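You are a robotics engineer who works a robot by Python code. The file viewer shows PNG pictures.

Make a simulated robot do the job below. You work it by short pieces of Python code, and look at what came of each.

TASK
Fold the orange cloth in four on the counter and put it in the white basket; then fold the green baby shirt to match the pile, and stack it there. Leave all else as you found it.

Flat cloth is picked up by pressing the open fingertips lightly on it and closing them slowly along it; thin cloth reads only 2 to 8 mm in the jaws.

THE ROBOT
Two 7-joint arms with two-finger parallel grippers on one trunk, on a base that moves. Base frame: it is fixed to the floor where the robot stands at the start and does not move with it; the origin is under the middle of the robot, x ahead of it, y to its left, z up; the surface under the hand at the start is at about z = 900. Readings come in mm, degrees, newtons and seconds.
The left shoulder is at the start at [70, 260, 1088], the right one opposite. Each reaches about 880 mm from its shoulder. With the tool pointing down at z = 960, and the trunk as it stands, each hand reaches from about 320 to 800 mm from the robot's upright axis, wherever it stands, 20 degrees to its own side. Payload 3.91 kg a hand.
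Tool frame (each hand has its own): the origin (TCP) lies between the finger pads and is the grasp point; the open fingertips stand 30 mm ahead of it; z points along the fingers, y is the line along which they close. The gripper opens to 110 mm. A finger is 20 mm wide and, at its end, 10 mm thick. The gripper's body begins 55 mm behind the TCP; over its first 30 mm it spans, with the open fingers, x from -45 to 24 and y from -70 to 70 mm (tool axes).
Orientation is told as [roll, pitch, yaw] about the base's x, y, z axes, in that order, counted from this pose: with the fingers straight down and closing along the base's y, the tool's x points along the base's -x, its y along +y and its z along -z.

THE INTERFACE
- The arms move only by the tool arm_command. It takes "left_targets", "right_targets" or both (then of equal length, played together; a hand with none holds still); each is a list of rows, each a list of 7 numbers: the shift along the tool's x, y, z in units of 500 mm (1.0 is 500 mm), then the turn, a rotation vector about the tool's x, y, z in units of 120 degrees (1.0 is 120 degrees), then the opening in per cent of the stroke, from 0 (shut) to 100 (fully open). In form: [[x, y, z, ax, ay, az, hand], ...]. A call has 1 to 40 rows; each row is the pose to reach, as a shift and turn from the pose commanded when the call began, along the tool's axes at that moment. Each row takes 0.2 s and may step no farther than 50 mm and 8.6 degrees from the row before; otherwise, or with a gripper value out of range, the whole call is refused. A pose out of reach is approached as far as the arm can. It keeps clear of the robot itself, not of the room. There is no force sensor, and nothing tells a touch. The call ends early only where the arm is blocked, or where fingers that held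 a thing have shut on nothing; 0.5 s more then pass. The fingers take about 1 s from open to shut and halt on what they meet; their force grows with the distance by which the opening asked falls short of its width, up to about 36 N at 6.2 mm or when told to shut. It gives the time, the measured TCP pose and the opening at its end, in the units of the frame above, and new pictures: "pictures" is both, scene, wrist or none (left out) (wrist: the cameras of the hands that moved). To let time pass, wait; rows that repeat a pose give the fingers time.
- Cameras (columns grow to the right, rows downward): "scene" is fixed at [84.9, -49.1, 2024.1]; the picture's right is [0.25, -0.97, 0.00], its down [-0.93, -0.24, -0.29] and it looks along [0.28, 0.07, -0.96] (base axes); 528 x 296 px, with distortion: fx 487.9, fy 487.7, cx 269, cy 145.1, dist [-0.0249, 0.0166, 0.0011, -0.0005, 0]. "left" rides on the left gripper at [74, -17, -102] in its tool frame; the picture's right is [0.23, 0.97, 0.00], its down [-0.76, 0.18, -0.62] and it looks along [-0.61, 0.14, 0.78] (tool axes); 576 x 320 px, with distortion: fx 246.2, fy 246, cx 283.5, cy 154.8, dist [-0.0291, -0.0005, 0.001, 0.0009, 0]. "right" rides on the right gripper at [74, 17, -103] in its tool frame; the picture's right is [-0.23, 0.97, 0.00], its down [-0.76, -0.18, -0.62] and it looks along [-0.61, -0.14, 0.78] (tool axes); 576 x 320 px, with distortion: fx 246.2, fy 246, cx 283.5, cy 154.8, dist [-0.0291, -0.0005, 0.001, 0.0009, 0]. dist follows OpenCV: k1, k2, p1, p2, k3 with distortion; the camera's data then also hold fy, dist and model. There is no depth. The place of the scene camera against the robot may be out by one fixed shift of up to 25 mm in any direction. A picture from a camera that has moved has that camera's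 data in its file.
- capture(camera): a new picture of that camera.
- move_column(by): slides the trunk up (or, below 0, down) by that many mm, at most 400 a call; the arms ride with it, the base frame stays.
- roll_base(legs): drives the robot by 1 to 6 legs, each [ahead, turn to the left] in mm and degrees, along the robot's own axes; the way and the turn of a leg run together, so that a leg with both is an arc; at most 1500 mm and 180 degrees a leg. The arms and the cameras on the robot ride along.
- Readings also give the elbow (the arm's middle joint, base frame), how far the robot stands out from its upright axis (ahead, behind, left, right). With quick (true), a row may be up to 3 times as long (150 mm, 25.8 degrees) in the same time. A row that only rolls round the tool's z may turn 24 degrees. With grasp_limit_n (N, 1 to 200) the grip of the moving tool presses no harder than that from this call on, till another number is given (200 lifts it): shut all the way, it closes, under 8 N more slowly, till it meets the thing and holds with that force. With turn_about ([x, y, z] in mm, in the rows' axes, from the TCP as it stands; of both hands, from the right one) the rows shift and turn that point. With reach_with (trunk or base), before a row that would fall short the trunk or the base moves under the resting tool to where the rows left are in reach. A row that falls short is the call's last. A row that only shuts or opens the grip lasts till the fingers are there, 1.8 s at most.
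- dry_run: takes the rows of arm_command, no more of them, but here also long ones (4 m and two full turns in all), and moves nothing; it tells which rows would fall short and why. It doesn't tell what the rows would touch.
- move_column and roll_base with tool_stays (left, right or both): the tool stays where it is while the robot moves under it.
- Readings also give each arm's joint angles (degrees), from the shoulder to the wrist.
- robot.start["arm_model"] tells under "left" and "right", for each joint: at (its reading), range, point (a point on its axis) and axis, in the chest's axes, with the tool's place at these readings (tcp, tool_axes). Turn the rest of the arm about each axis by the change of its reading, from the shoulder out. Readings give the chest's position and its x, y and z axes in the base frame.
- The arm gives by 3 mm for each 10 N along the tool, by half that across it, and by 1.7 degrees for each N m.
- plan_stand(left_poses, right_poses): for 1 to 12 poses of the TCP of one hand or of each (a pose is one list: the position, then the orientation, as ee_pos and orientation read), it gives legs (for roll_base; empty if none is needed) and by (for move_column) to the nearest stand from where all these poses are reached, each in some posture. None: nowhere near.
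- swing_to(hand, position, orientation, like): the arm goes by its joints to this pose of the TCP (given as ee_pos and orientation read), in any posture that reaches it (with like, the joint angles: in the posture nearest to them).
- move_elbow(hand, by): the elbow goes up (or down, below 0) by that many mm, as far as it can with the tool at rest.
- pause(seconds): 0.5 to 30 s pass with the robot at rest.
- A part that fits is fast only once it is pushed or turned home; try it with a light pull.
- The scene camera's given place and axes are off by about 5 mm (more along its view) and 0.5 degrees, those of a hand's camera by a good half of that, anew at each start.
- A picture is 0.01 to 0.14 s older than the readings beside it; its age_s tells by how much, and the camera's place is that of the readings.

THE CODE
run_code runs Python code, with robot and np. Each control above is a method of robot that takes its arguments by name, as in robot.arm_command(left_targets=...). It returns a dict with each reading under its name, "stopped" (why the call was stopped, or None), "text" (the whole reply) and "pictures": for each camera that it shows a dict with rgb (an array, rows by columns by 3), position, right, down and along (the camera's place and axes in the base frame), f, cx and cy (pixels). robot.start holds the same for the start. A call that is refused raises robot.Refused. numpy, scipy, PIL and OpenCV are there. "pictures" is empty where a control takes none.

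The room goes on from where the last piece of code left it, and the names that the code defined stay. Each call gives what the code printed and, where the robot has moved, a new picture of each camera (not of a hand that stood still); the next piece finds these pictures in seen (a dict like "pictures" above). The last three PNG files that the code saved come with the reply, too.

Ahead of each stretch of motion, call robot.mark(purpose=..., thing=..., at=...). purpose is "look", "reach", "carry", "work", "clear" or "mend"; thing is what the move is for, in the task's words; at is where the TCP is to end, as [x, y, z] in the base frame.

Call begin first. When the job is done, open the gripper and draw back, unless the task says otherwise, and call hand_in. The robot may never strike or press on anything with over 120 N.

Request:
begin()

```text
The code runs in /workdir/runs/start0.
time: 0.0
left_ee_pos: [587.3, 235.4, 1062.7]
left_orientation: [0.0, 0.0, 0.0]
left_finger_gap: 109.9
left_joint angles: [133.3, 15.4, -131.5, 77.2, -74.1, 46.2, 142.7]
left_elbow: [354.0, 338.0, 1328.0]
right_ee_pos: [450.8, -273.8, 1111.6]
right_orientation: [-0.1, 0.0, 0.0]
right_finger_gap: 109.9
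right_joint angles: [151.2, 30.6, -127.7, 108.8, -74.0, 47.1, 157.4]
right_elbow: [250.0, -431.0, 1376.0]
trunk travel left (down, up): [-598.0, 342.0]
robot x, y, heading: [-0.9, 1.5, -0.2]
stands out: [640.0, 280.0, 420.0, 510.0]
chest position: [0.2, 0.0, 1088.3]
chest axes: [[1.0, 0.0, -0.0002], [0.0, 1.0, 0.0], [0.0002, 0.0, 1.0]]
at 0 s; pictures: scene, right, left
```

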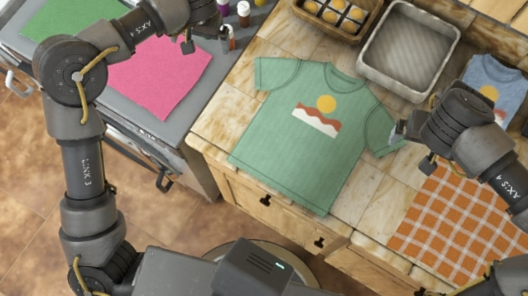

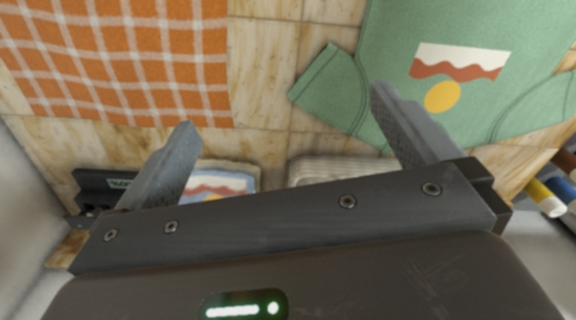

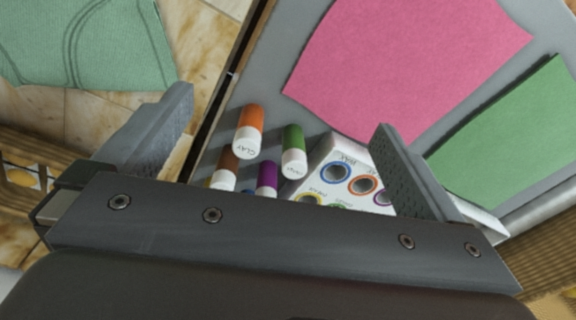

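```python
import cv2, json
from PIL import Image
print(robot.start.keys())
for k,v in robot.start.items():
    if k not in ('pictures','text'): print(k, v)
P=robot.start['pictures']
for c,p in P.items():
    print(c,{k:v for k,v in p.items() if k!='rgb'})
def save(p,name,s=3,crop=None):
    im=p['rgb'] if isinstance(p,dict) else p
    if crop: im=im[crop[1]:crop[3],crop[0]:crop[2]]
    im=cv2.resize(im,None,fx=s,fy=s,interpolation=cv2.INTER_CUBIC)
    Image.fromarray(im).save(name)
save(P['scene'],'scene.png',3)
save(P['right'],'right.png',3)
save(P['left'],'left.png',2)
```

```text
dict_keys(['stopped', 'text', 'time', 'left_ee_pos', 'left_orientation', 'left_finger_gap', 'left_joint angles', 'left_elbow', 'right_ee_pos', 'right_orientation', 'right_finger_gap', 'right_joint angles', 'right_elbow', 'trunk travel left (down, up)', 'robot x, y, heading', 'stands out', 'chest position', 'chest axes', 'pictures', 'arm_model'])
stopped None
time 0.0
left_ee_pos [587.3, 235.4, 1062.7]
left_orientation [0.0, 0.0, 0.0]
left_finger_gap 109.9
left_joint angles [133.3, 15.4, -131.5, 77.2, -74.1, 46.2, 142.7]
left_elbow [354.0, 338.0, 1328.0]
right_ee_pos [450.8, -273.8, 1111.6]
right_orientation [-0.1, 0.0, 0.0]
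right_finger_gap 109.9
right_joint angles [151.2, 30.6, -127.7, 108.8, -74.0, 47.1, 157.4]
right_elbow [250.0, -431.0, 1376.0]
trunk travel left (down, up) [-598.0, 342.0]
robot x, y, heading [-0.9, 1.5, -0.2]
stands out [640.0, 280.0, 420.0, 510.0]
chest position [0.2, 0.0, 1088.3]
chest axes [[1.0, 0.0, -0.0002], [0.0, 1.0, 0.0], [0.0002, 0.0, 1.0]]
arm_model {'left': {'at': [133.34, 15.4, -131.48, 77.15, -74.14, 46.24, 142.66], 'range': [[-66.0, 170.0], [-23.0, 147.0], [-147.0, 147.0], [2.0, 144.0], [-84.0, 84.0], [-115.0, 115.0], [-172.0, 172.0]], 'point': [[69.8, 187.8, 0.1], [69.8, 260.2, 0.1], [149.4, 290.3, 75.2], [353.7, 338.3, 239.8], [542.5, 201.6, 218.2], [587.0, 235.5, 164.6], [587.0, 235.5, 109.6]], 'axis': [[0.0, -1.0, 0.0], [-0.6864, 0.0, 0.7272], [-0.7011, -0.2655, -0.6618], [0.3864, 0.6386, -0.6655], [-0.5503, -0.4195, -0.722], [-0.6064, 0.7951, 0.0002], [0.0004, 0.0, 1.0]], 'slides': [False, False, False, False, False, False, False], 'tcp': [587.0, 235.5, -25.4], 'tool_axes': [[-1.0, 0.0002, 0.0004], [0.0002, 1.0, 0.0], [-0.0004, 0.0, -1.0]]}, 'right': {'at': [151.16, 30.56, -127.67, 108.85, -74.0, 47.11, 157.38], 'range': [[-66.0, 170.0], [-23.0, 147.0], [-147.0, 147.0], [2.0, 144.0], [-84.0, 84.0], [-115.0, 115.0], [-172.0, 172.0]], 'point': [[69.8, -187.8, 0.1], [69.8, -260.1, 0.1], [117.0, -317.8, 85.7], [249.6, -431.3, 287.4], [398.1, -251.6, 266.2], [450.5, -273.5, 213.5], [450.5, -273.6, 158.5]], 'axis': [[0.0, -1.0, 0.0], [0.8761, 0.0, -0.4822], [0.4152, -0.5084, 0.7544], [-0.5437, 0.5262, 0.6538], [0.6286, -0.2609, 0.7327], [0.3847, 0.923, -0.0014], [-0.0005, -0.0014, -1.0]], 'slides': [False, False, False, False, False, False, False], 'tcp': [450.4, -273.8, 23.5], 'tool_axes': [[-1.0, 0.0001, 0.0005], [0.0001, 1.0, -0.0014], [-0.0005, -0.0014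, -1.0]]}}
scene {'position': array([  84.9,  -49.1, 2024.1]), 'right': array([ 0.2536, -0.9673,  0.    ]), 'down': array([-0.9262, -0.2428, -0.2885]), 'along': array([ 0.2791,  0.0732, -0.9575]), 'f': 487.9, 'cx': 269.0, 'cy': 145.1, 'fy': 487.7, 'dist': array([-0.0249,  0.0166,  0.0011, -0.0005,  0.    ]), 'model': 'radial', 'age_s': 0.092}
right {'position': array([ 375.9, -257. , 1213.8]), 'right': array([ 2.265e-01,  9.740e-01, -1.000e-04]), 'down': array([ 0.7626, -0.1772,  0.6221]), 'along': array([ 0.606 , -0.141 , -0.7829]), 'f': 246.2, 'cx': 283.5, 'cy': 154.8, 'fy': 246.0, 'dist': array([-0.0291, -0.0005,  0.001 ,  0.0009,  0.    ]), 'model': 'radial', 'age_s': 0.075}
left {'position': array([ 513. ,  217.5, 1165.1]), 'right': array([-0.2281,  0.9737,  0.0019]), 'down': array([0.7622, 0.1773, 0.6226]), 'along': array([ 0.6059,  0.1434, -0.7826]), 'f': 246.2, 'cx': 283.5, 'cy': 154.8, 'fy': 246.0, 'dist': array([-0.0291, -0.0005,  0.001 ,  0.0009,  0.    ]), 'model': 'radial', 'age_s': 0.09}
at 0 s; pictures: scene.png, right.png, left.png
```

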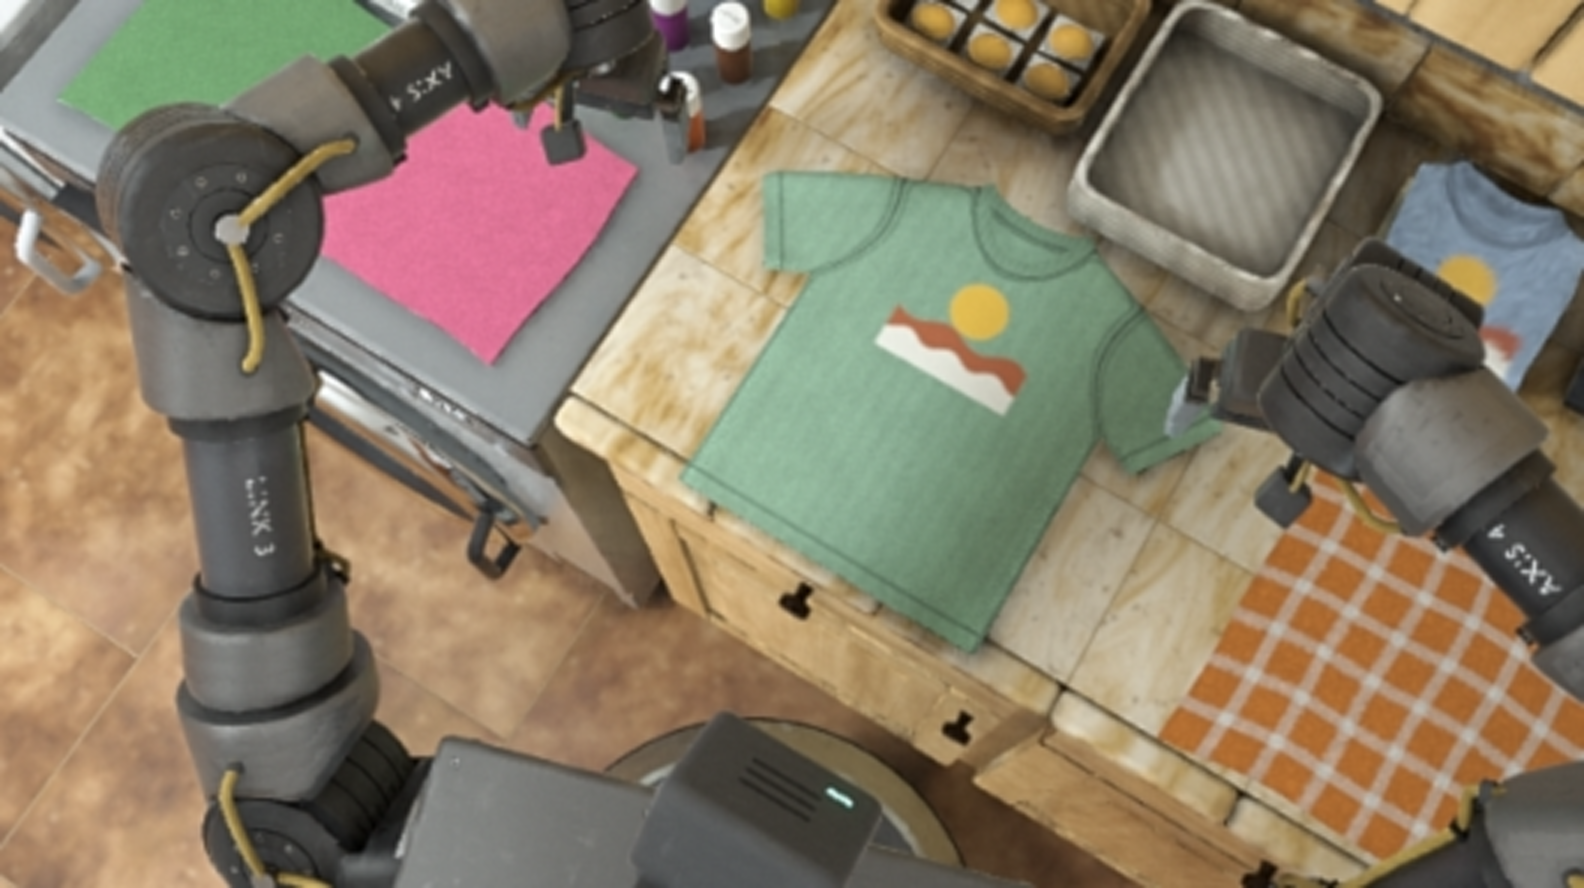

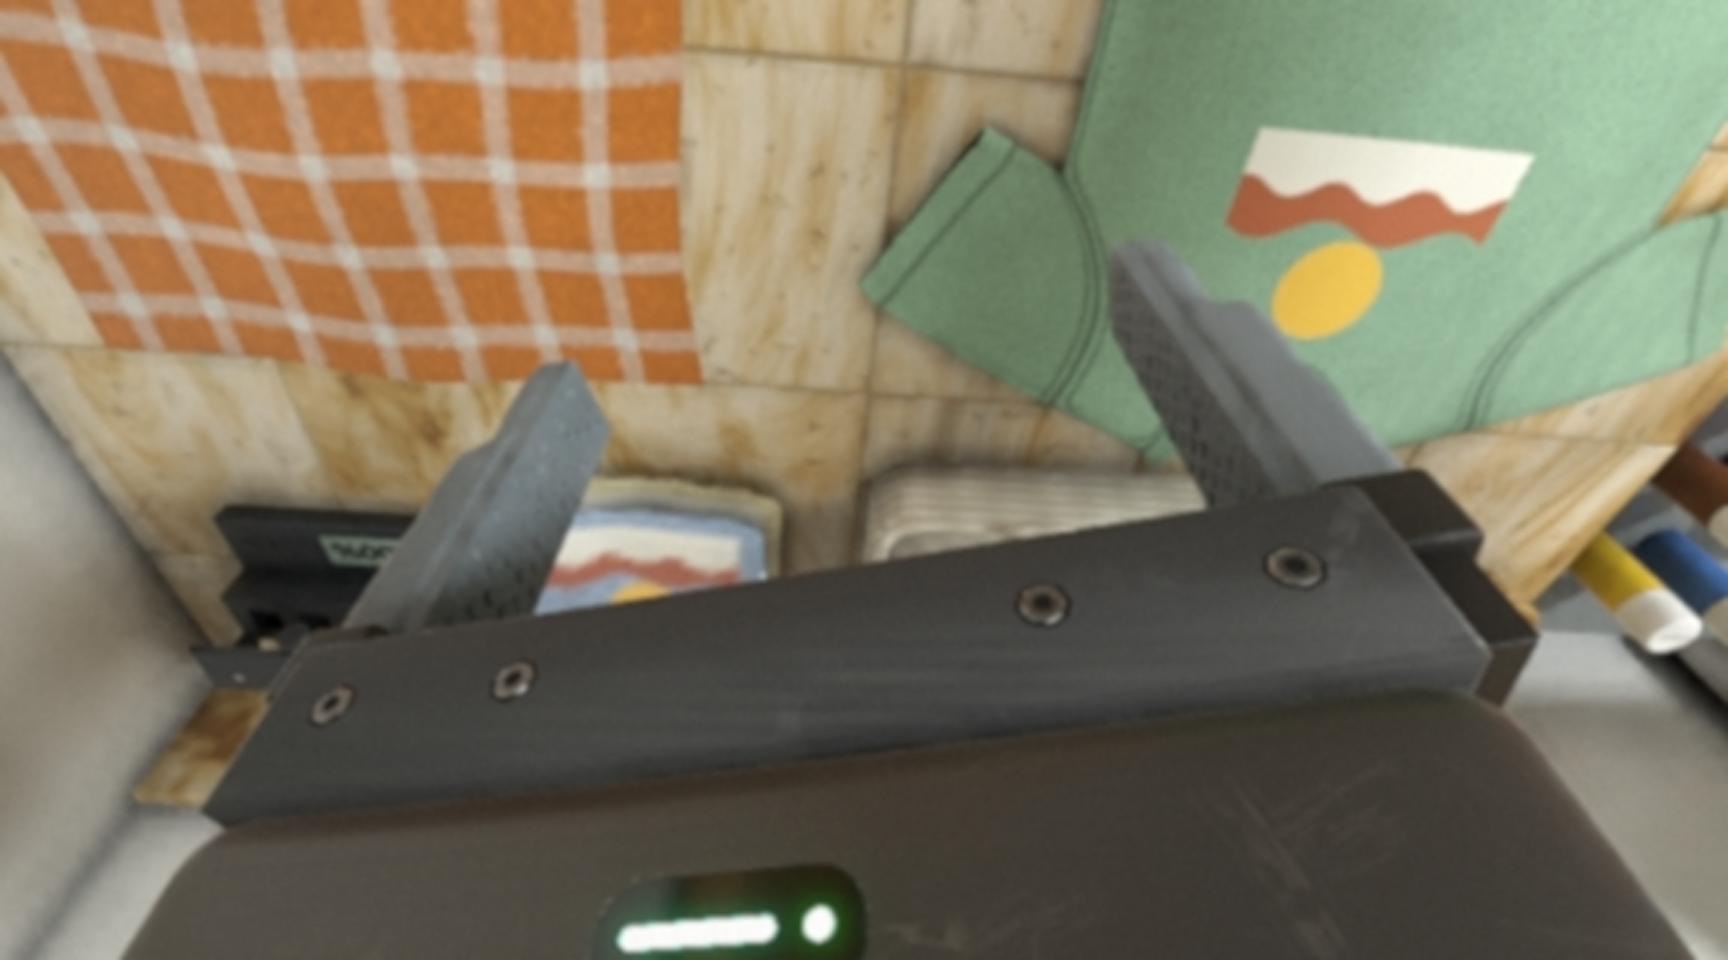

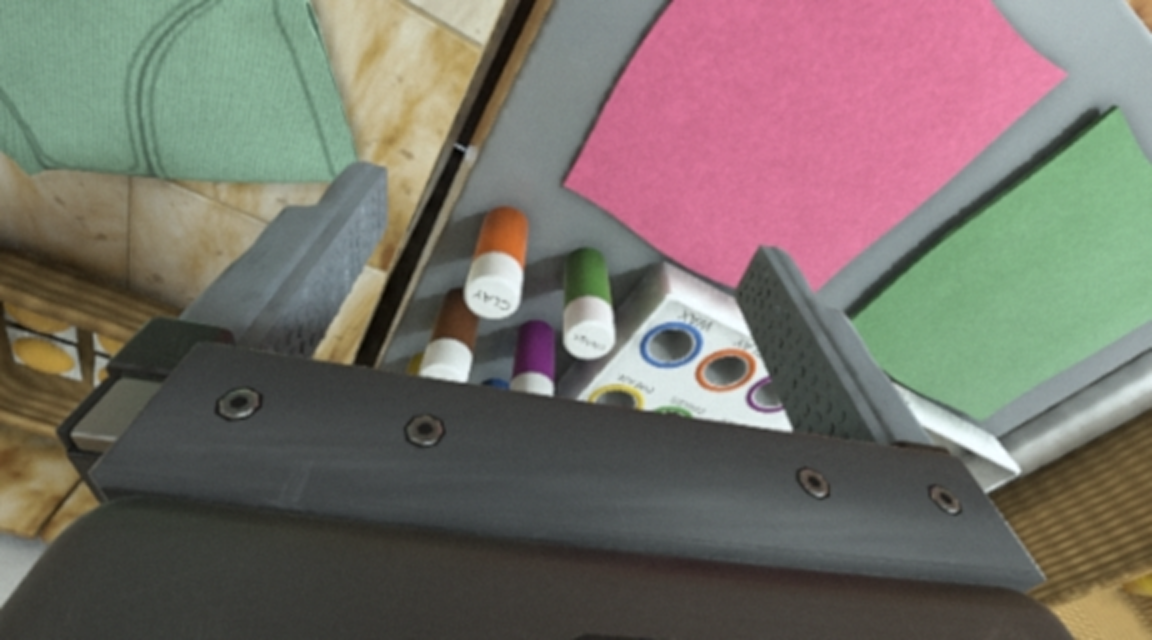

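```python
from scipy.spatial.transform import Rotation as Rot
def camK(p):
    return np.array([[p['f'],0,p['cx']],[0,p.get('fy',p['f']),p['cy']],[0,0,1.]]), np.array(p.get('dist',np.zeros(5)),float)
def camR(p): return np.array([p['right'],p['down'],p['along']],float)
def ray(p,u,v):
    K,d=camK(p)
    n=cv2.undistortPoints(np.array([[[u,v]]],float),K,d)[0,0]
    r=camR(p).T@np.array([n[0],n[1],1.]); return r/np.linalg.norm(r)
def bp(p,u,v,z=900,s=1):
    if s!=1: u=(u+.5)/s-.5; v=(v+.5)/s-.5
    r=ray(p,u,v); o=np.array(p['position'],float); t=(z-o[2])/r[2]; return o+t*r
def proj(p,X):
    X=np.atleast_2d(np.array(X,float)); K,d=camK(p)
    c=(X-np.array(p['position']))@camR(p).T
    x=c[:,0]/c[:,2]; y=c[:,1]/c[:,2]; r2=x*x+y*y
    k=1+d[0]*r2+d[1]*r2**2+d[4]*r2**3
    xd=x*k+2*d[2]*x*y+d[3]*(r2+2*x*x); yd=y*k+d[2]*(r2+2*y*y)+2*d[3]*x*y
    out=np.c_[K[0,0]*xd+K[0,2],K[1,1]*yd+K[1,2]]
    out[(c[:,2]<=1)|(r2>4)]=-1e4
    return out
def tri(obs):
    A=np.zeros((3,3));b=np.zeros(3)
    for p,u,v in obs:
        r=ray(p,u,v);M=np.eye(3)-np.outer(r,r);A+=M;b+=M@np.array(p['position'])
    X=np.linalg.solve(A,b)
    return X,[float(np.linalg.norm(np.cross(X-p['position'],ray(p,u,v)))) for p,u,v in obs]
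def ortho(p,name,xr=(0,900),yr=(-900,400),z=900,res=1.0,grid=50,R2=None,marks=()):
    # up = +x, left = +y
    H=int((xr[1]-xr[0])/res);W=int((yr[1]-yr[0])/res)
    xs=xr[1]-np.arange(H)*res; ys=yr[1]-np.arange(W)*res
    XX,YY=np.meshgrid(xs,ys,indexing='ij')
    pts=np.c_[XX.ravel(),YY.ravel(),np.full(XX.size,float(z))]
    if R2 is not None: pts=R2(pts)
    uv=proj(p,pts).astype(np.float32)
    im=cv2.remap(p['rgb'],uv[:,0].reshape(H,W),uv[:,1].reshape(H,W),cv2.INTER_CUBIC)
    im=np.ascontiguousarray(im)
    if grid:
        ov=im.copy()
        for x in range(int(np.ceil(xr[0]/grid)*grid),int(xr[1])+1,grid):
            r=int(round((xr[1]-x)/res)); cv2.line(ov,(0,r),(W,r),(0,255,255),1)
        for y in range(int(np.ceil(yr[0]/grid)*grid),int(yr[1])+1,grid):
            c=int(round((yr[1]-y)/res)); cv2.line(ov,(c,0),(c,H),(0,255,255),1)
        im=cv2.addWeighted(im,.7,ov,.3,0)
        for x in range(int(np.ceil(xr[0]/grid)*grid),int(xr[1])+1,grid):
            r=int(round((xr[1]-x)/res)); cv2.putText(im,str(x),(2,r-2),0,.45,(255,0,0),1,cv2.LINE_AA)
        for y in range(int(np.ceil(yr[0]/grid)*grid),int(yr[1])+1,grid):
            c=int(round((yr[1]-y)/res)); cv2.putText(im,str(y),(c+2,12),0,.4,(255,0,0),1,cv2.LINE_AA)
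    for m in marks:
        cv2.drawMarker(im,(int(round((yr[1]-m[1])/res)),int(round((xr[1]-m[0])/res))),(255,0,255),cv2.MARKER_CROSS,12,1)
    if name: Image.fromarray(im).save(name)
    return im
S0=P['scene'];R0=P['right'];L0=P['left']
ortho(S0,'o_scene.png',xr=(-50,900),yr=(-850,550))
ortho(R0,'o_right.png',xr=(-50,900),yr=(-1000,400))
ortho(L0,'o_left.png',xr=(-50,900),yr=(-850,550))
def s3(u): return (u+.5)/3-.5
print('sun',tri([(S0,s3(980),s3(312)),(R0,s3(1327),s3(290))]))
print('white BL',tri([(S0,s3(875),s3(342)),(R0,s3(1533),s3(156))]))
print('white BR',tri([(S0,s3(1005),s3(415)),(R0,s3(1261),s3(128))]))
print('sleeve R low',tri([(S0,s3(1137),s3(475)),(R0,s3(988),s3(126))]))
print('sleeve L top',tri([(S0,s3(765),s3(173)),(L0,(365+.5)/2-.5,(180+.5)/2-.5)]))
print('pink',tri([(S0,s3(638),s3(171)),(L0,(563+.5)/2-.5,(184+.5)/2-.5)]))
print('pink',tri([(S0,s3(490),s3(365)),(L0,(563+.5)/2-.5,(184+.5)/2-.5)]))
```

```text
sun (array([560.01890804, -75.28009247, 898.94031981]), [7.279802501209597, 7.279802501209461])
white BL (array([515.70190958,   3.73141691, 893.89773263]), [8.450575146261086, 8.450575146261077])
white BR (array([ 480.00482528, -112.77094343,  895.6410911 ]), [7.848443378378549, 7.8484433783788425])
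sleeve R low (array([ 453.42832546, -223.19293664,  905.56407429]), [7.023018715421946, 7.023018715422028])
sleeve L top (array([639.8602077 , 132.63319794, 901.20054138]), [10.033767765015437, 10.033767765015337])
pink (array([638.39766179, 248.23446975, 851.10746515]), [10.994717935663225, 10.994717935663187])
pink (array([ 278.1240502 ,  141.85106017, 1556.44528304]), [68.85573584824381, 68.85573584824371])
at 0 s; pictures: o_scene.png, o_right.png, o_left.png
```

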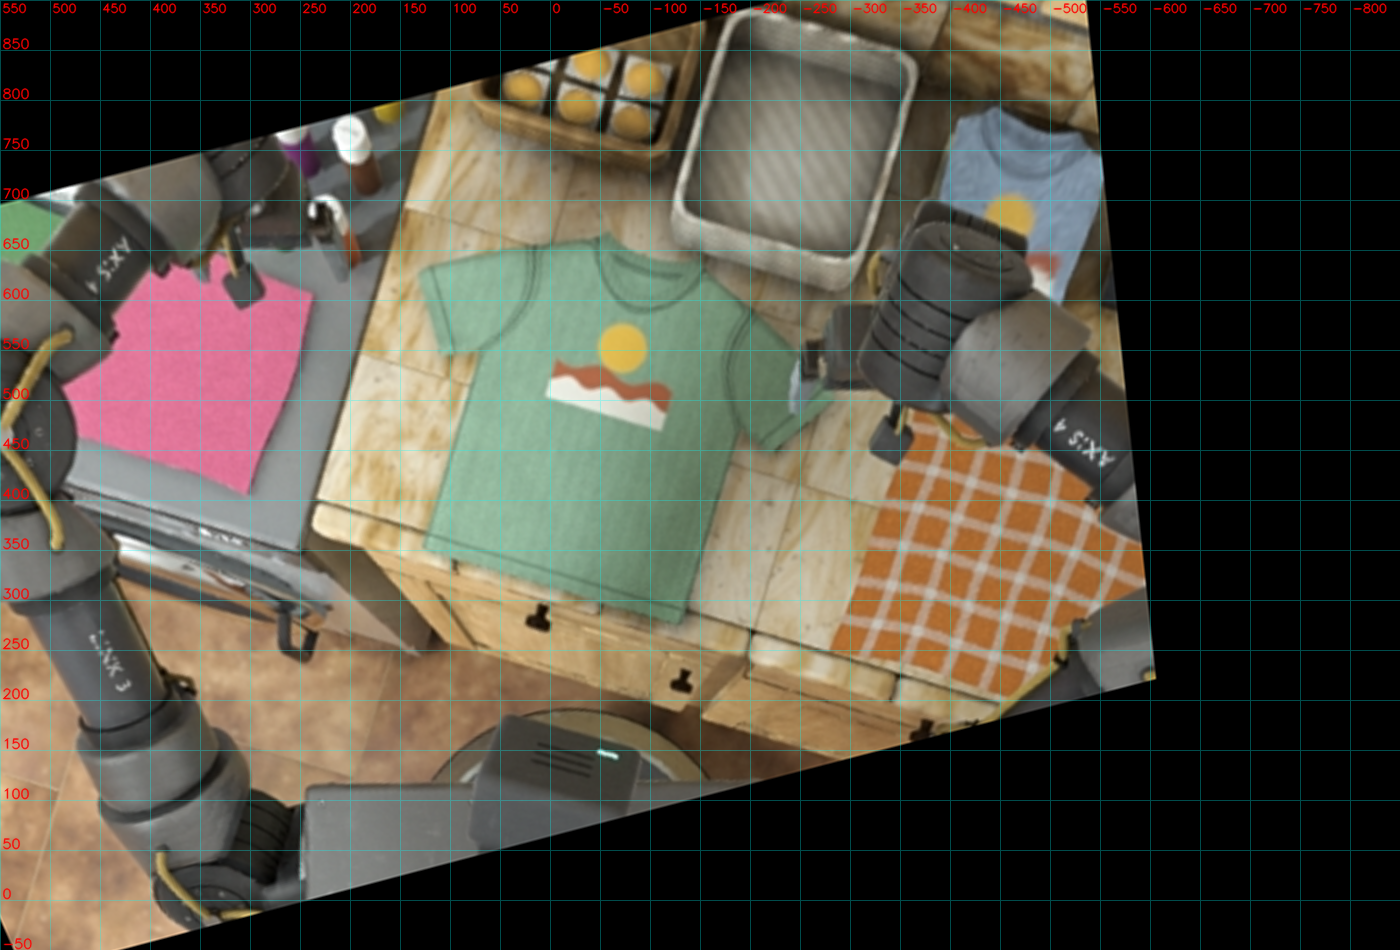

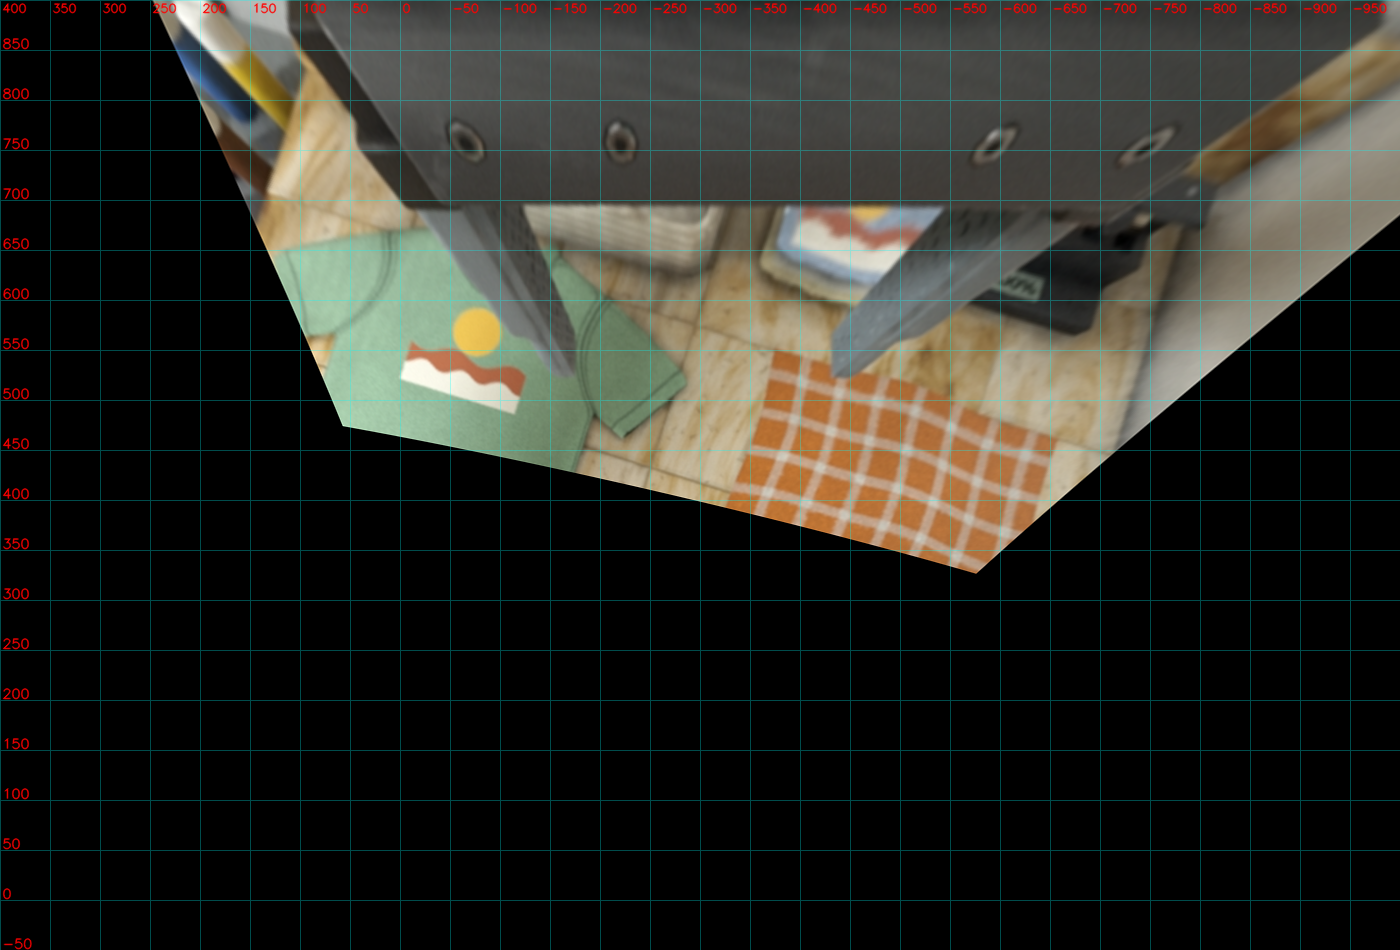

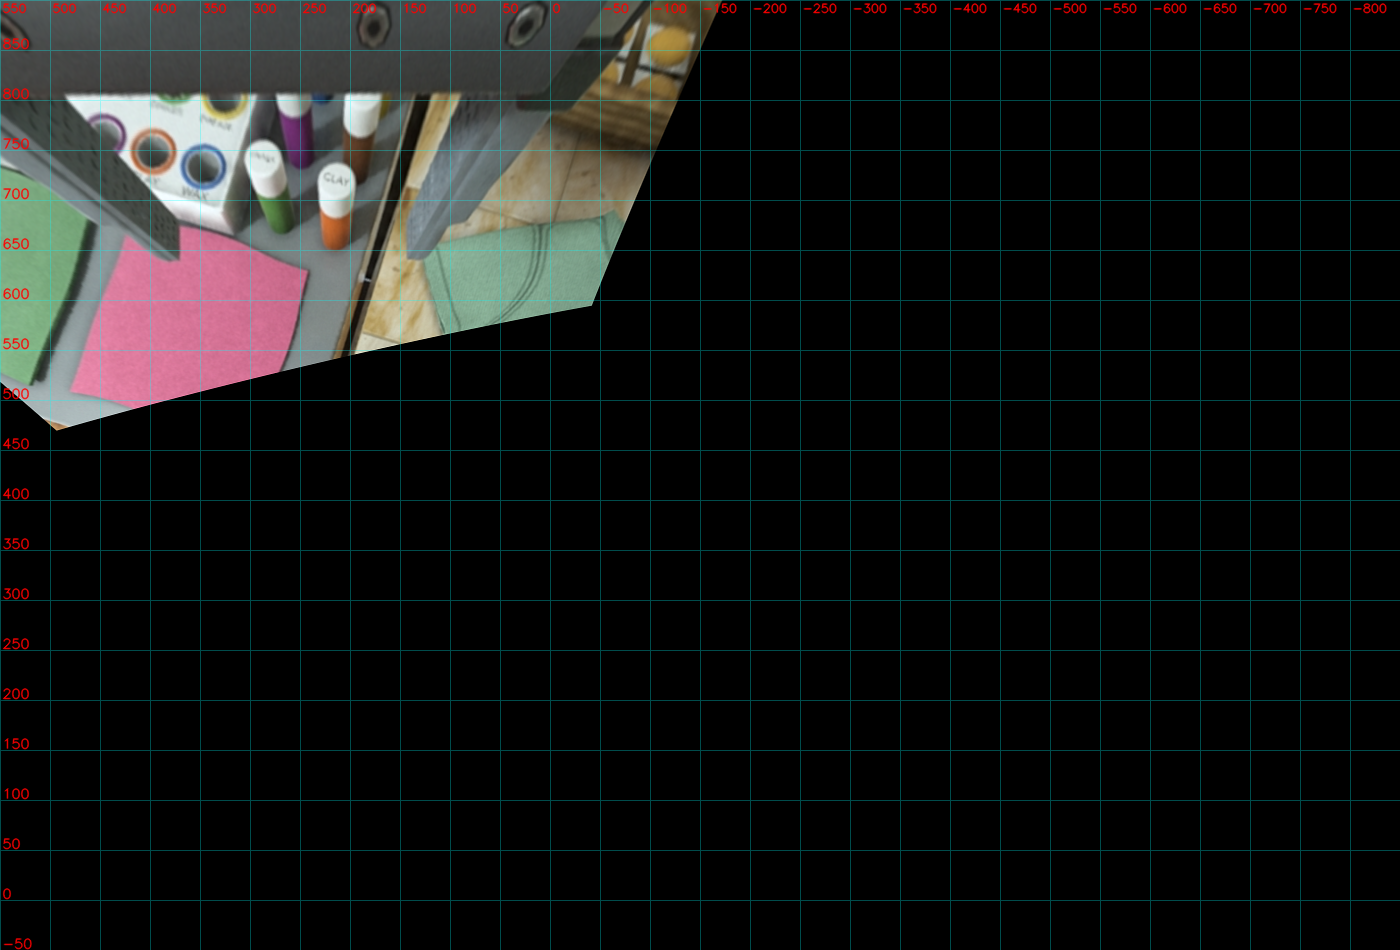

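```python
save(S0,'a.png',8,crop=(340,0,528,150))
save(R0,'b.png',6,crop=(0,100,300,320))
TH=np.radians(-17.0)
Uax=np.array([np.cos(TH),np.sin(TH),0]);Vax=np.array([-np.sin(TH),np.cos(TH),0])
def W(u,v,z): return u*Uax+v*Vax+np.array([0,0,z])
def UV(X): X=np.array(X,float); return np.array([X@Uax,X@Vax,X[2]])
np.set_printoptions(precision=1,suppress=True)
for z in (100,200,300,400):
    print(z,[ (bp(S0,u,v,z,3)[:2], round(np.linalg.norm(bp(S0,u,v,z,3)[:2]))) for u,v in ((610,772),(770,718),(880,755),(962,860))])
print('edge',UV(bp(S0,557,425,900,3)),UV(bp(S0,1055,715,900,3)),UV(bp(S0,1230,825,900,3)))
print('orange',[UV(bp(R0,u,v,900,3)) for u,v in ((703,383),(106,346),(683,5))],UV(bp(S0,1160,738,900,3)),UV(bp(S0,1378,858,900,3)))
print('wall',[UV(bp(R0,u,v,900,3)) for u,v in ((5,360),(140,550),(215,650))])
for z in (900,1000,1200,1400): print(z,[UV(bp(S0,u,v,z,3)) for u,v in ((1340,0),(1584,125),(1440,45))])
print(robot.plan_stand(left_poses=[list(W(625,-205,930))+[0,0,-17],list(W(350,-205,930))+[0,0,-17]],right_poses=[list(W(625,-475,930))+[0,0,-17],list(W(350,-475,930))+[0,0,-17]]))
```

```text
100 [(array([145.2, 229.8]), 272), (array([263.7,  48.8]), 268), (array([ 254.1, -100.7]), 273), (array([ 153.8, -232.4]), 279)]
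200 [(array([142.1, 215.3]), 258), (array([254.4,  43.7]), 258), (array([245.3, -98. ]), 264), (array([ 150.2, -222.9]), 269)]
300 [(array([139. , 200.8]), 244), (array([245.1,  38.6]), 248), (array([236.5, -95.3]), 255), (array([ 146.6, -213.4]), 259)]
400 [(array([135.8, 186.3]), 231), (array([235.8,  33.5]), 238), (array([227.7, -92.6]), 246), (array([ 143. , -203.8]), 249)]
edge [285.8 332.6 900. ] [ 294.2 -119.9  900. ] [ 291.7 -270.5  900. ]
orange [array([ 636. , -196.5,  900. ]), array([ 632.6, -493.5,  900. ]), array([ 472.3, -195.3,  900. ])] [ 320.9 -196.1  900. ] [ 328.1 -375.2  900. ]
wall [array([ 643.8, -553.2,  900. ]), array([ 779.5, -553.4,  900. ]), array([ 878. , -552.4,  900. ])]
900 [array([976.1, -33.2, 900. ]), array([ 975.6, -266.9,  900. ]), array([ 981.5, -127.9,  900. ])]
1000 [array([ 897.7,  -32.2, 1000. ]), array([ 897.3, -245.2, 1000. ]), array([ 902.7, -118.4, 1000. ])]
1200 [array([ 741.1,  -30.2, 1200. ]), array([ 740.7, -201.6, 1200. ]), array([ 745.1,  -99.6, 1200. ])]
1400 [array([ 584.4,  -28.3, 1400. ]), array([ 584.2, -158. , 1400. ]), array([ 587.4,  -80.8, 1400. ])]
{'stopped': None, 'text': 'legs: [[0.0, 63.4], [-167.7, 0.0], [0.0, -93.4]]\nby: 0.0', 'legs': [[0.0, 63.4], [-167.7, 0.0], [0.0, -93.4]], 'by': 0.0, 'pictures': {}}
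at 0 s; pictures: scene, a.png, b.png
```

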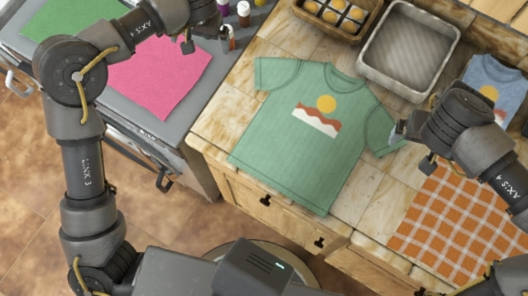

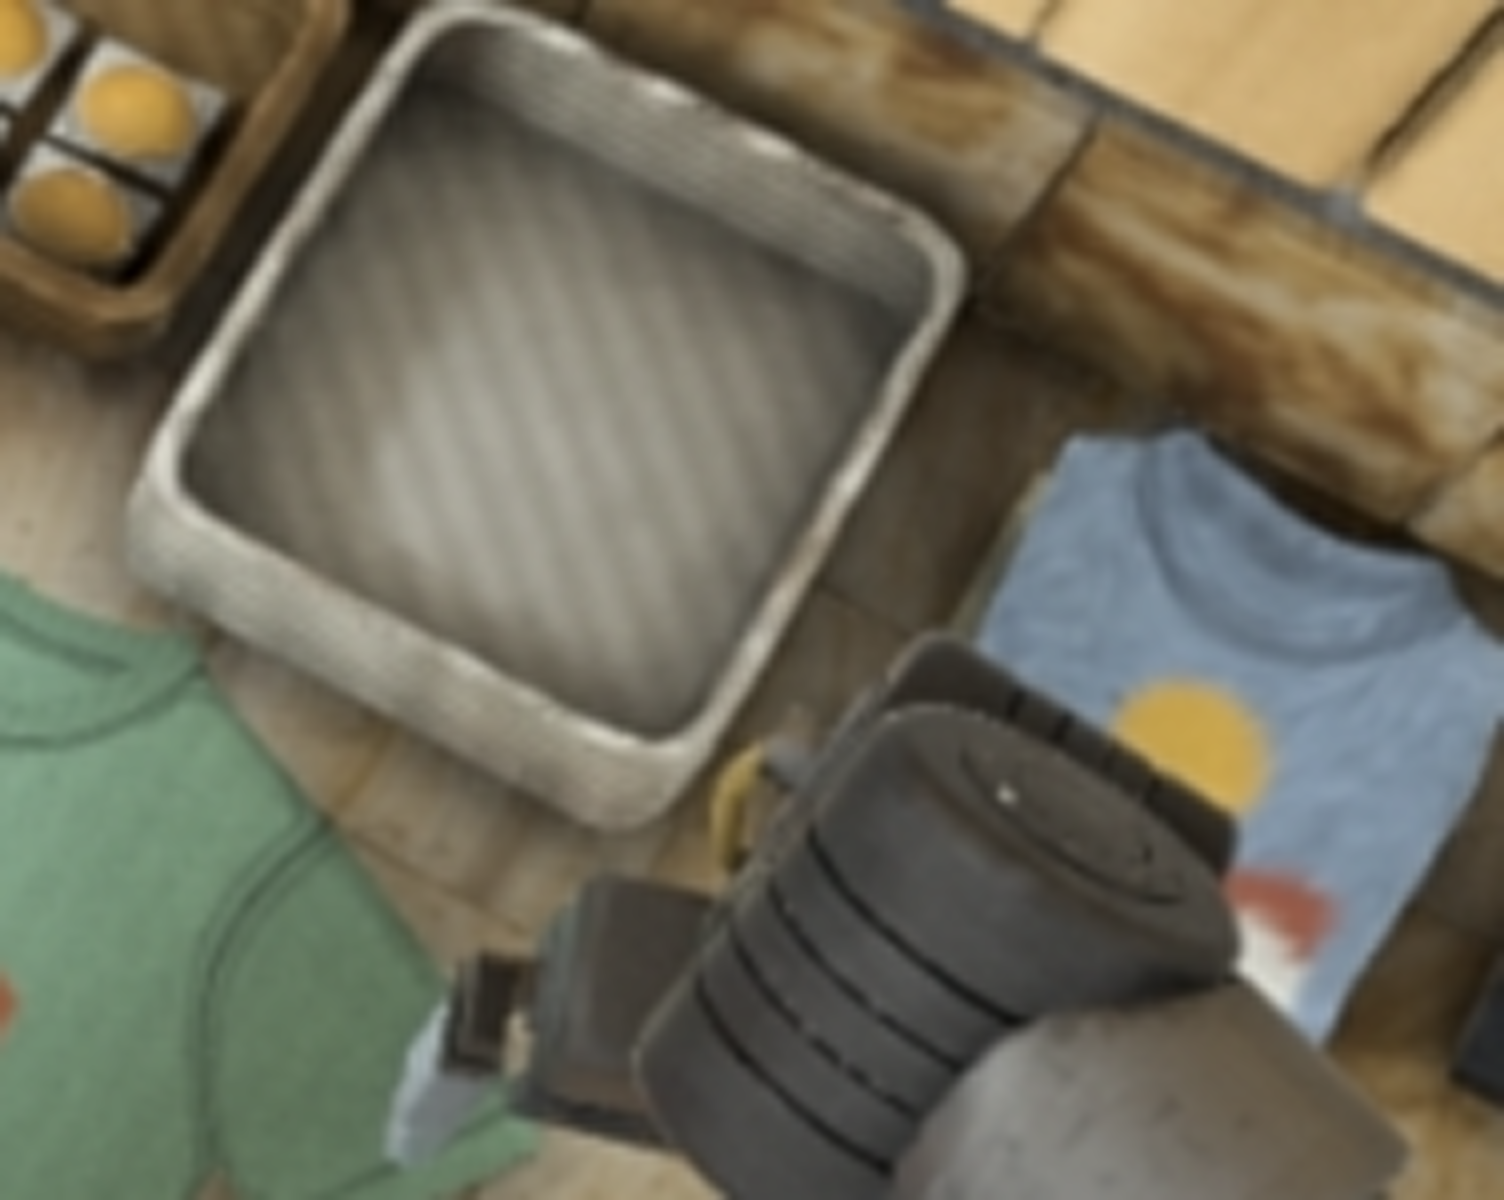

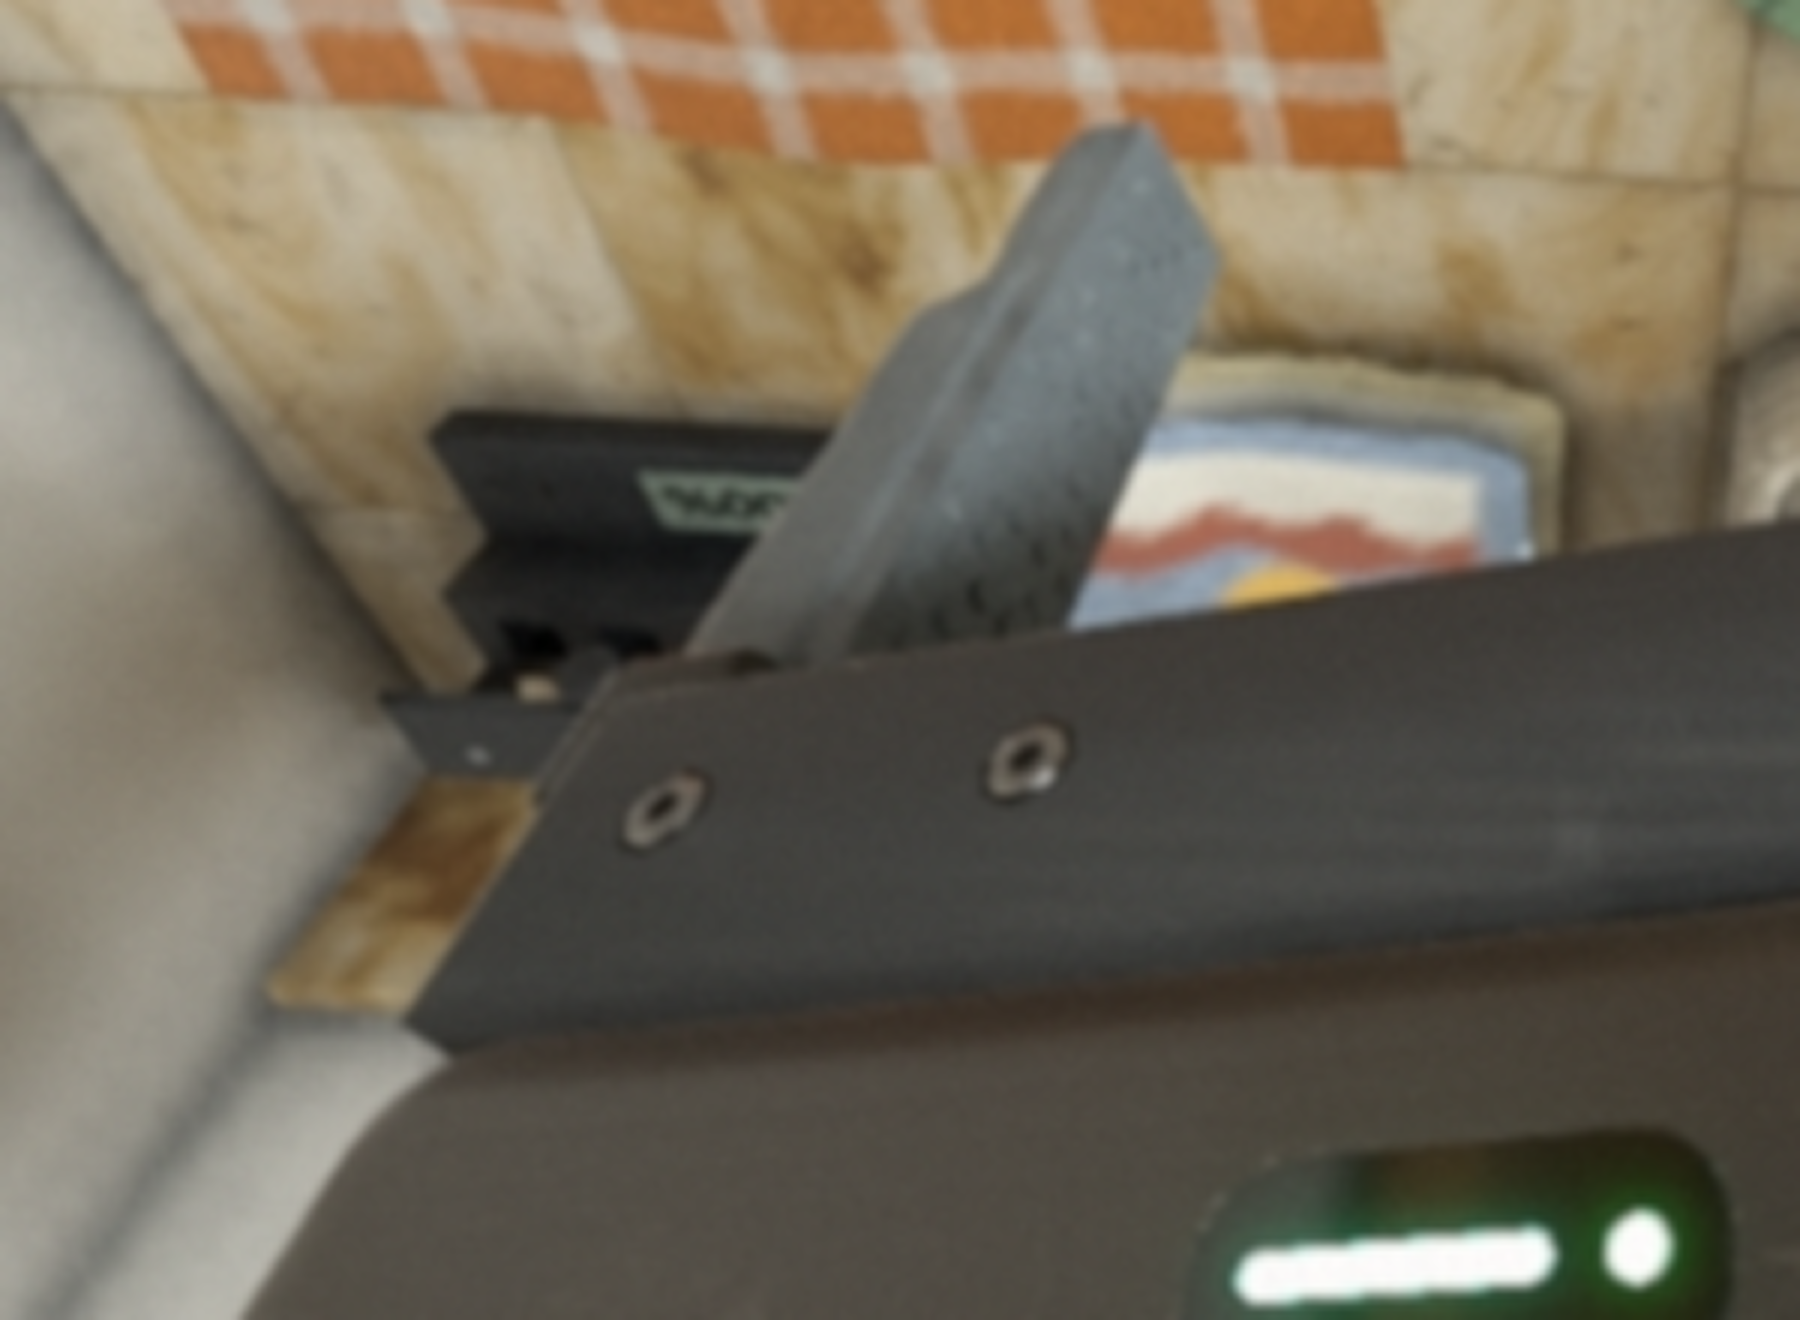

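```python
AM=robot.start['arm_model']
R_DOWN=np.diag([-1.,1,-1])
def Rori(o): return Rot.from_euler('xyz',o,degrees=True).as_matrix()@R_DOWN
def ori(R): return Rot.from_matrix(R@R_DOWN.T).as_euler('xyz',degrees=True)
def fk(h,q):
    m=AM[h];R=np.eye(3);t=np.zeros(3);pts=[];axs=[]
    for i in range(7):
        p=np.array(m['point'][i]);a=np.array(m['axis'][i]);a=a/np.linalg.norm(a)
        pts.append(R@p+t);axs.append(R@a)
        Ri=Rot.from_rotvec(a*np.radians(q[i]-m['at'][i])).as_matrix()
        t=R@(p-Ri@p)+t;R=R@Ri
    return R@np.array(m['tcp'])+t,R@np.array(m['tool_axes']).T,np.array(pts),np.array(axs)
for h in ('left','right'):
    p,R,pts,ax=fk(h,np.zeros(7));print(h,p,R,pts,ax)
st=robot.start
def row(p0,R0,p,R,g): return list(R0.T@(np.array(p)-p0)/500)+list(np.degrees(Rot.from_matrix(R0.T@R).as_rotvec())/120)+[g]
p0=np.array(st['right_ee_pos']);R00=Rori(st['right_orientation'])
r=robot.dry_run(right_targets=[row(p0,R00,W(350,-470,990),Rori([0,0,-17-90]),40)])
print(r)
r=robot.dry_run(right_targets=[row(p0,R00,W(350,-470,990),Rori([0,0,-17]),40),row(p0,R00,W(620,-470,930),Rori([0,0,-17]),40)])
print(r)
```

```text
left [  69.9  260.1 -877.8] [[-1.  0.  0.]
 [ 0.  1. -0.]
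 [-0. -0. -1.]] [[  69.8  187.8    0.1]
 [  69.8  260.2    0.1]
 [  69.8  260.2 -113.4]
 [ 100.8  260.1 -378.3]
 [  69.9  260.1 -610.3]
 [  69.9  260.1 -687.8]
 [  69.9  260.1 -742.8]] [[ 0. -1.  0.]
 [ 1.  0.  0.]
 [-0.  0.  1.]
 [ 0. -1.  0.]
 [ 1.  0.  0.]
 [ 0. -1.  0.]
 [-0.  0.  1.]]
right [  69.9 -260.1 -877.8] [[-1.  0.  0.]
 [ 0.  1.  0.]
 [-0.  0. -1.]] [[  69.8 -187.8    0.1]
 [  69.8 -260.1    0.1]
 [  69.7 -260.1 -113.4]
 [ 100.8 -260.1 -378.3]
 [  70.  -260.1 -610.4]
 [  69.9 -260.1 -687.8]
 [  69.9 -260.1 -742.8]] [[ 0. -1.  0.]
 [-1.  0. -0.]
 [ 0.  0. -1.]
 [-0. -1. -0.]
 [-1.  0. -0.]
 [-0. -1. -0.]
 [ 0.  0. -1.]]
{'stopped': None, 'text': 'right hand would fall short: row 1 (row 1: joint 5, 7 at its end (1 is at the shoulder); short by 338.0 mm and 92.0 degrees; another posture of the arm reaches the last pose; with reach_with the robot looks for a place from which the rows are in reach)', 'right hand would fall short': 'row 1 (row 1: joint 5, 7 at its end (1 is at the shoulder); short by 338.0 mm and 92.0 degrees; another posture of the arm reaches the last pose; with reach_with the robot looks for a place from which the rows are in reach)', 'pictures': {}}
{'stopped': None, 'text': 'right hand would fall short: row 1, 2 (row 1: joint 1, 5 at its end (1 is at the shoulder); short by 198.0 mm and 8.0 degrees; another posture of the arm reaches the last pose; with reach_with the robot looks for a place from which the rows are in reach)', 'right hand would fall short': 'row 1, 2 (row 1: joint 1, 5 at its end (1 is at the shoulder); short by 198.0 mm and 8.0 degrees; another posture of the arm reaches the last pose; with reach_with the robot looks for a place from which the rows are in reach)', 'pictures': {}}
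at 0 s; pictures: scene
```

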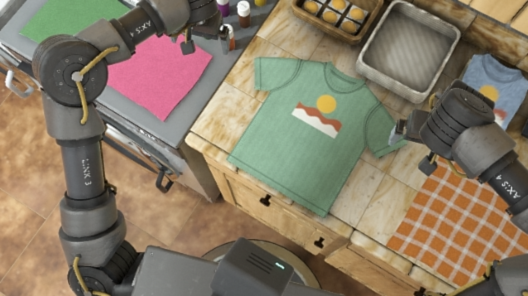

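```python
from scipy.optimize import least_squares
LIM=np.array(AM['left']['range'])
def Rz(a): return Rot.from_euler('z',a,degrees=True).as_matrix()
def ik_all(h,p,R,n=72):
    # p,R in chest frame. analytic sweep over J7
    s=1 if h=='left' else -1
    S=np.array([69.8,260.1*s,0.1]); out=[]
    _,_,P0,A0=fk(h,np.zeros(7))
    w6=p-R[:,2]*190.0
    for q7 in np.linspace(-172,172,n):
        R6=R@R_DOWN.T@Rot.from_rotvec(A0[6]*np.radians(-q7)).as_matrix()
        a6=R6@A0[5]
        def f(q6):
            R5=R6@Rot.from_rotvec(A0[5]*np.radians(-q6)).as_matrix()
            w5=w6+R5@np.array([0,0,77.5])
            d=R5.T@(S-w5)   # shoulder in link5 frame
            return R5,w5,d
        # arm plane: q5 turns about x so that d has no y part -> always solvable; q6 is then free. need 1 param only: use q6 sweep with check
        break
    return out
def ik(h,p,R,q0,fix=None,w=1e-3):
    q0=np.clip(np.array(q0,float),LIM[:,0]+.5,LIM[:,1]-.5)
    def res(q):
        t,Rq,_,_=fk(h,q)
        e=np.r_[t-p,Rot.from_matrix(Rq@R.T).as_rotvec()*300,w*(q-q0)]
        if fix: e=np.r_[e,[(q[i]-v)*3 for i,v in fix.items()]]
        return e
    r=least_squares(res,q0,bounds=(LIM[:,0],LIM[:,1]),xtol=1e-6,ftol=1e-6,max_nfev=60)
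    return r.x,np.linalg.norm(r.fun[:6])
# fast analytic IK: parameter = q6, two-step
def rotm(a,t):
    x,y,z=a;c=np.cos(t);s=np.sin(t);C=1-c
    return np.array([[c+x*x*C,x*y*C-z*s,x*z*C+y*s],[y*x*C+z*s,c+y*y*C,y*z*C-x*s],[z*x*C-y*s,z*y*C+x*s,c+z*z*C]])
AX0={h:np.round(fk(h,np.zeros(7))[3]) for h in ('left','right')}
print(AX0)
def ik_sweep(h,p,R,step=4):
    s=1 if h=='left' else -1
    A=AX0[h];S=np.array([69.8,260.1*s,0.1]);w6=p-R[:,2]*190.0;out=[]
    a=np.hypot(31,378.4);b=np.hypot(31,232.0)
    for q7 in np.arange(-172,172.1,step):
        R6=R@R_DOWN.T@rotm(A[6],np.radians(-q7))
        # need a6.(something): condition: forearm plane contains shoulder -> q5 free, so q6 is fixed by nothing; the missing condition is R consistency
        for q6 in (0,): pass
        break
    return out
import time
t=time.time();print(ik('right',np.array([450,-273,-150.]),R_DOWN,AM['right']['at']),time.time()-t)
```

```text
{'left': array([[ 0., -1.,  0.],
       [ 1.,  0.,  0.],
       [-0.,  0.,  1.],
       [ 0., -1.,  0.],
       [ 1.,  0.,  0.],
       [ 0., -1.,  0.],
       [-0.,  0.,  1.]]), 'right': array([[ 0., -1.,  0.],
       [-1.,  0., -0.],
       [ 0.,  0., -1.],
       [-0., -1., -0.],
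       [-1.,  0., -0.],
       [-0., -1., -0.],
       [ 0.,  0., -1.]])}
(array([ 132.3,   35.4, -129.5,  122.9,  -61.7,   21.7,  171.1]), np.float64(1.3987102989996551e-05)) 0.09947347640991211
at 0 s; pictures: none, as the robot has not moved
```

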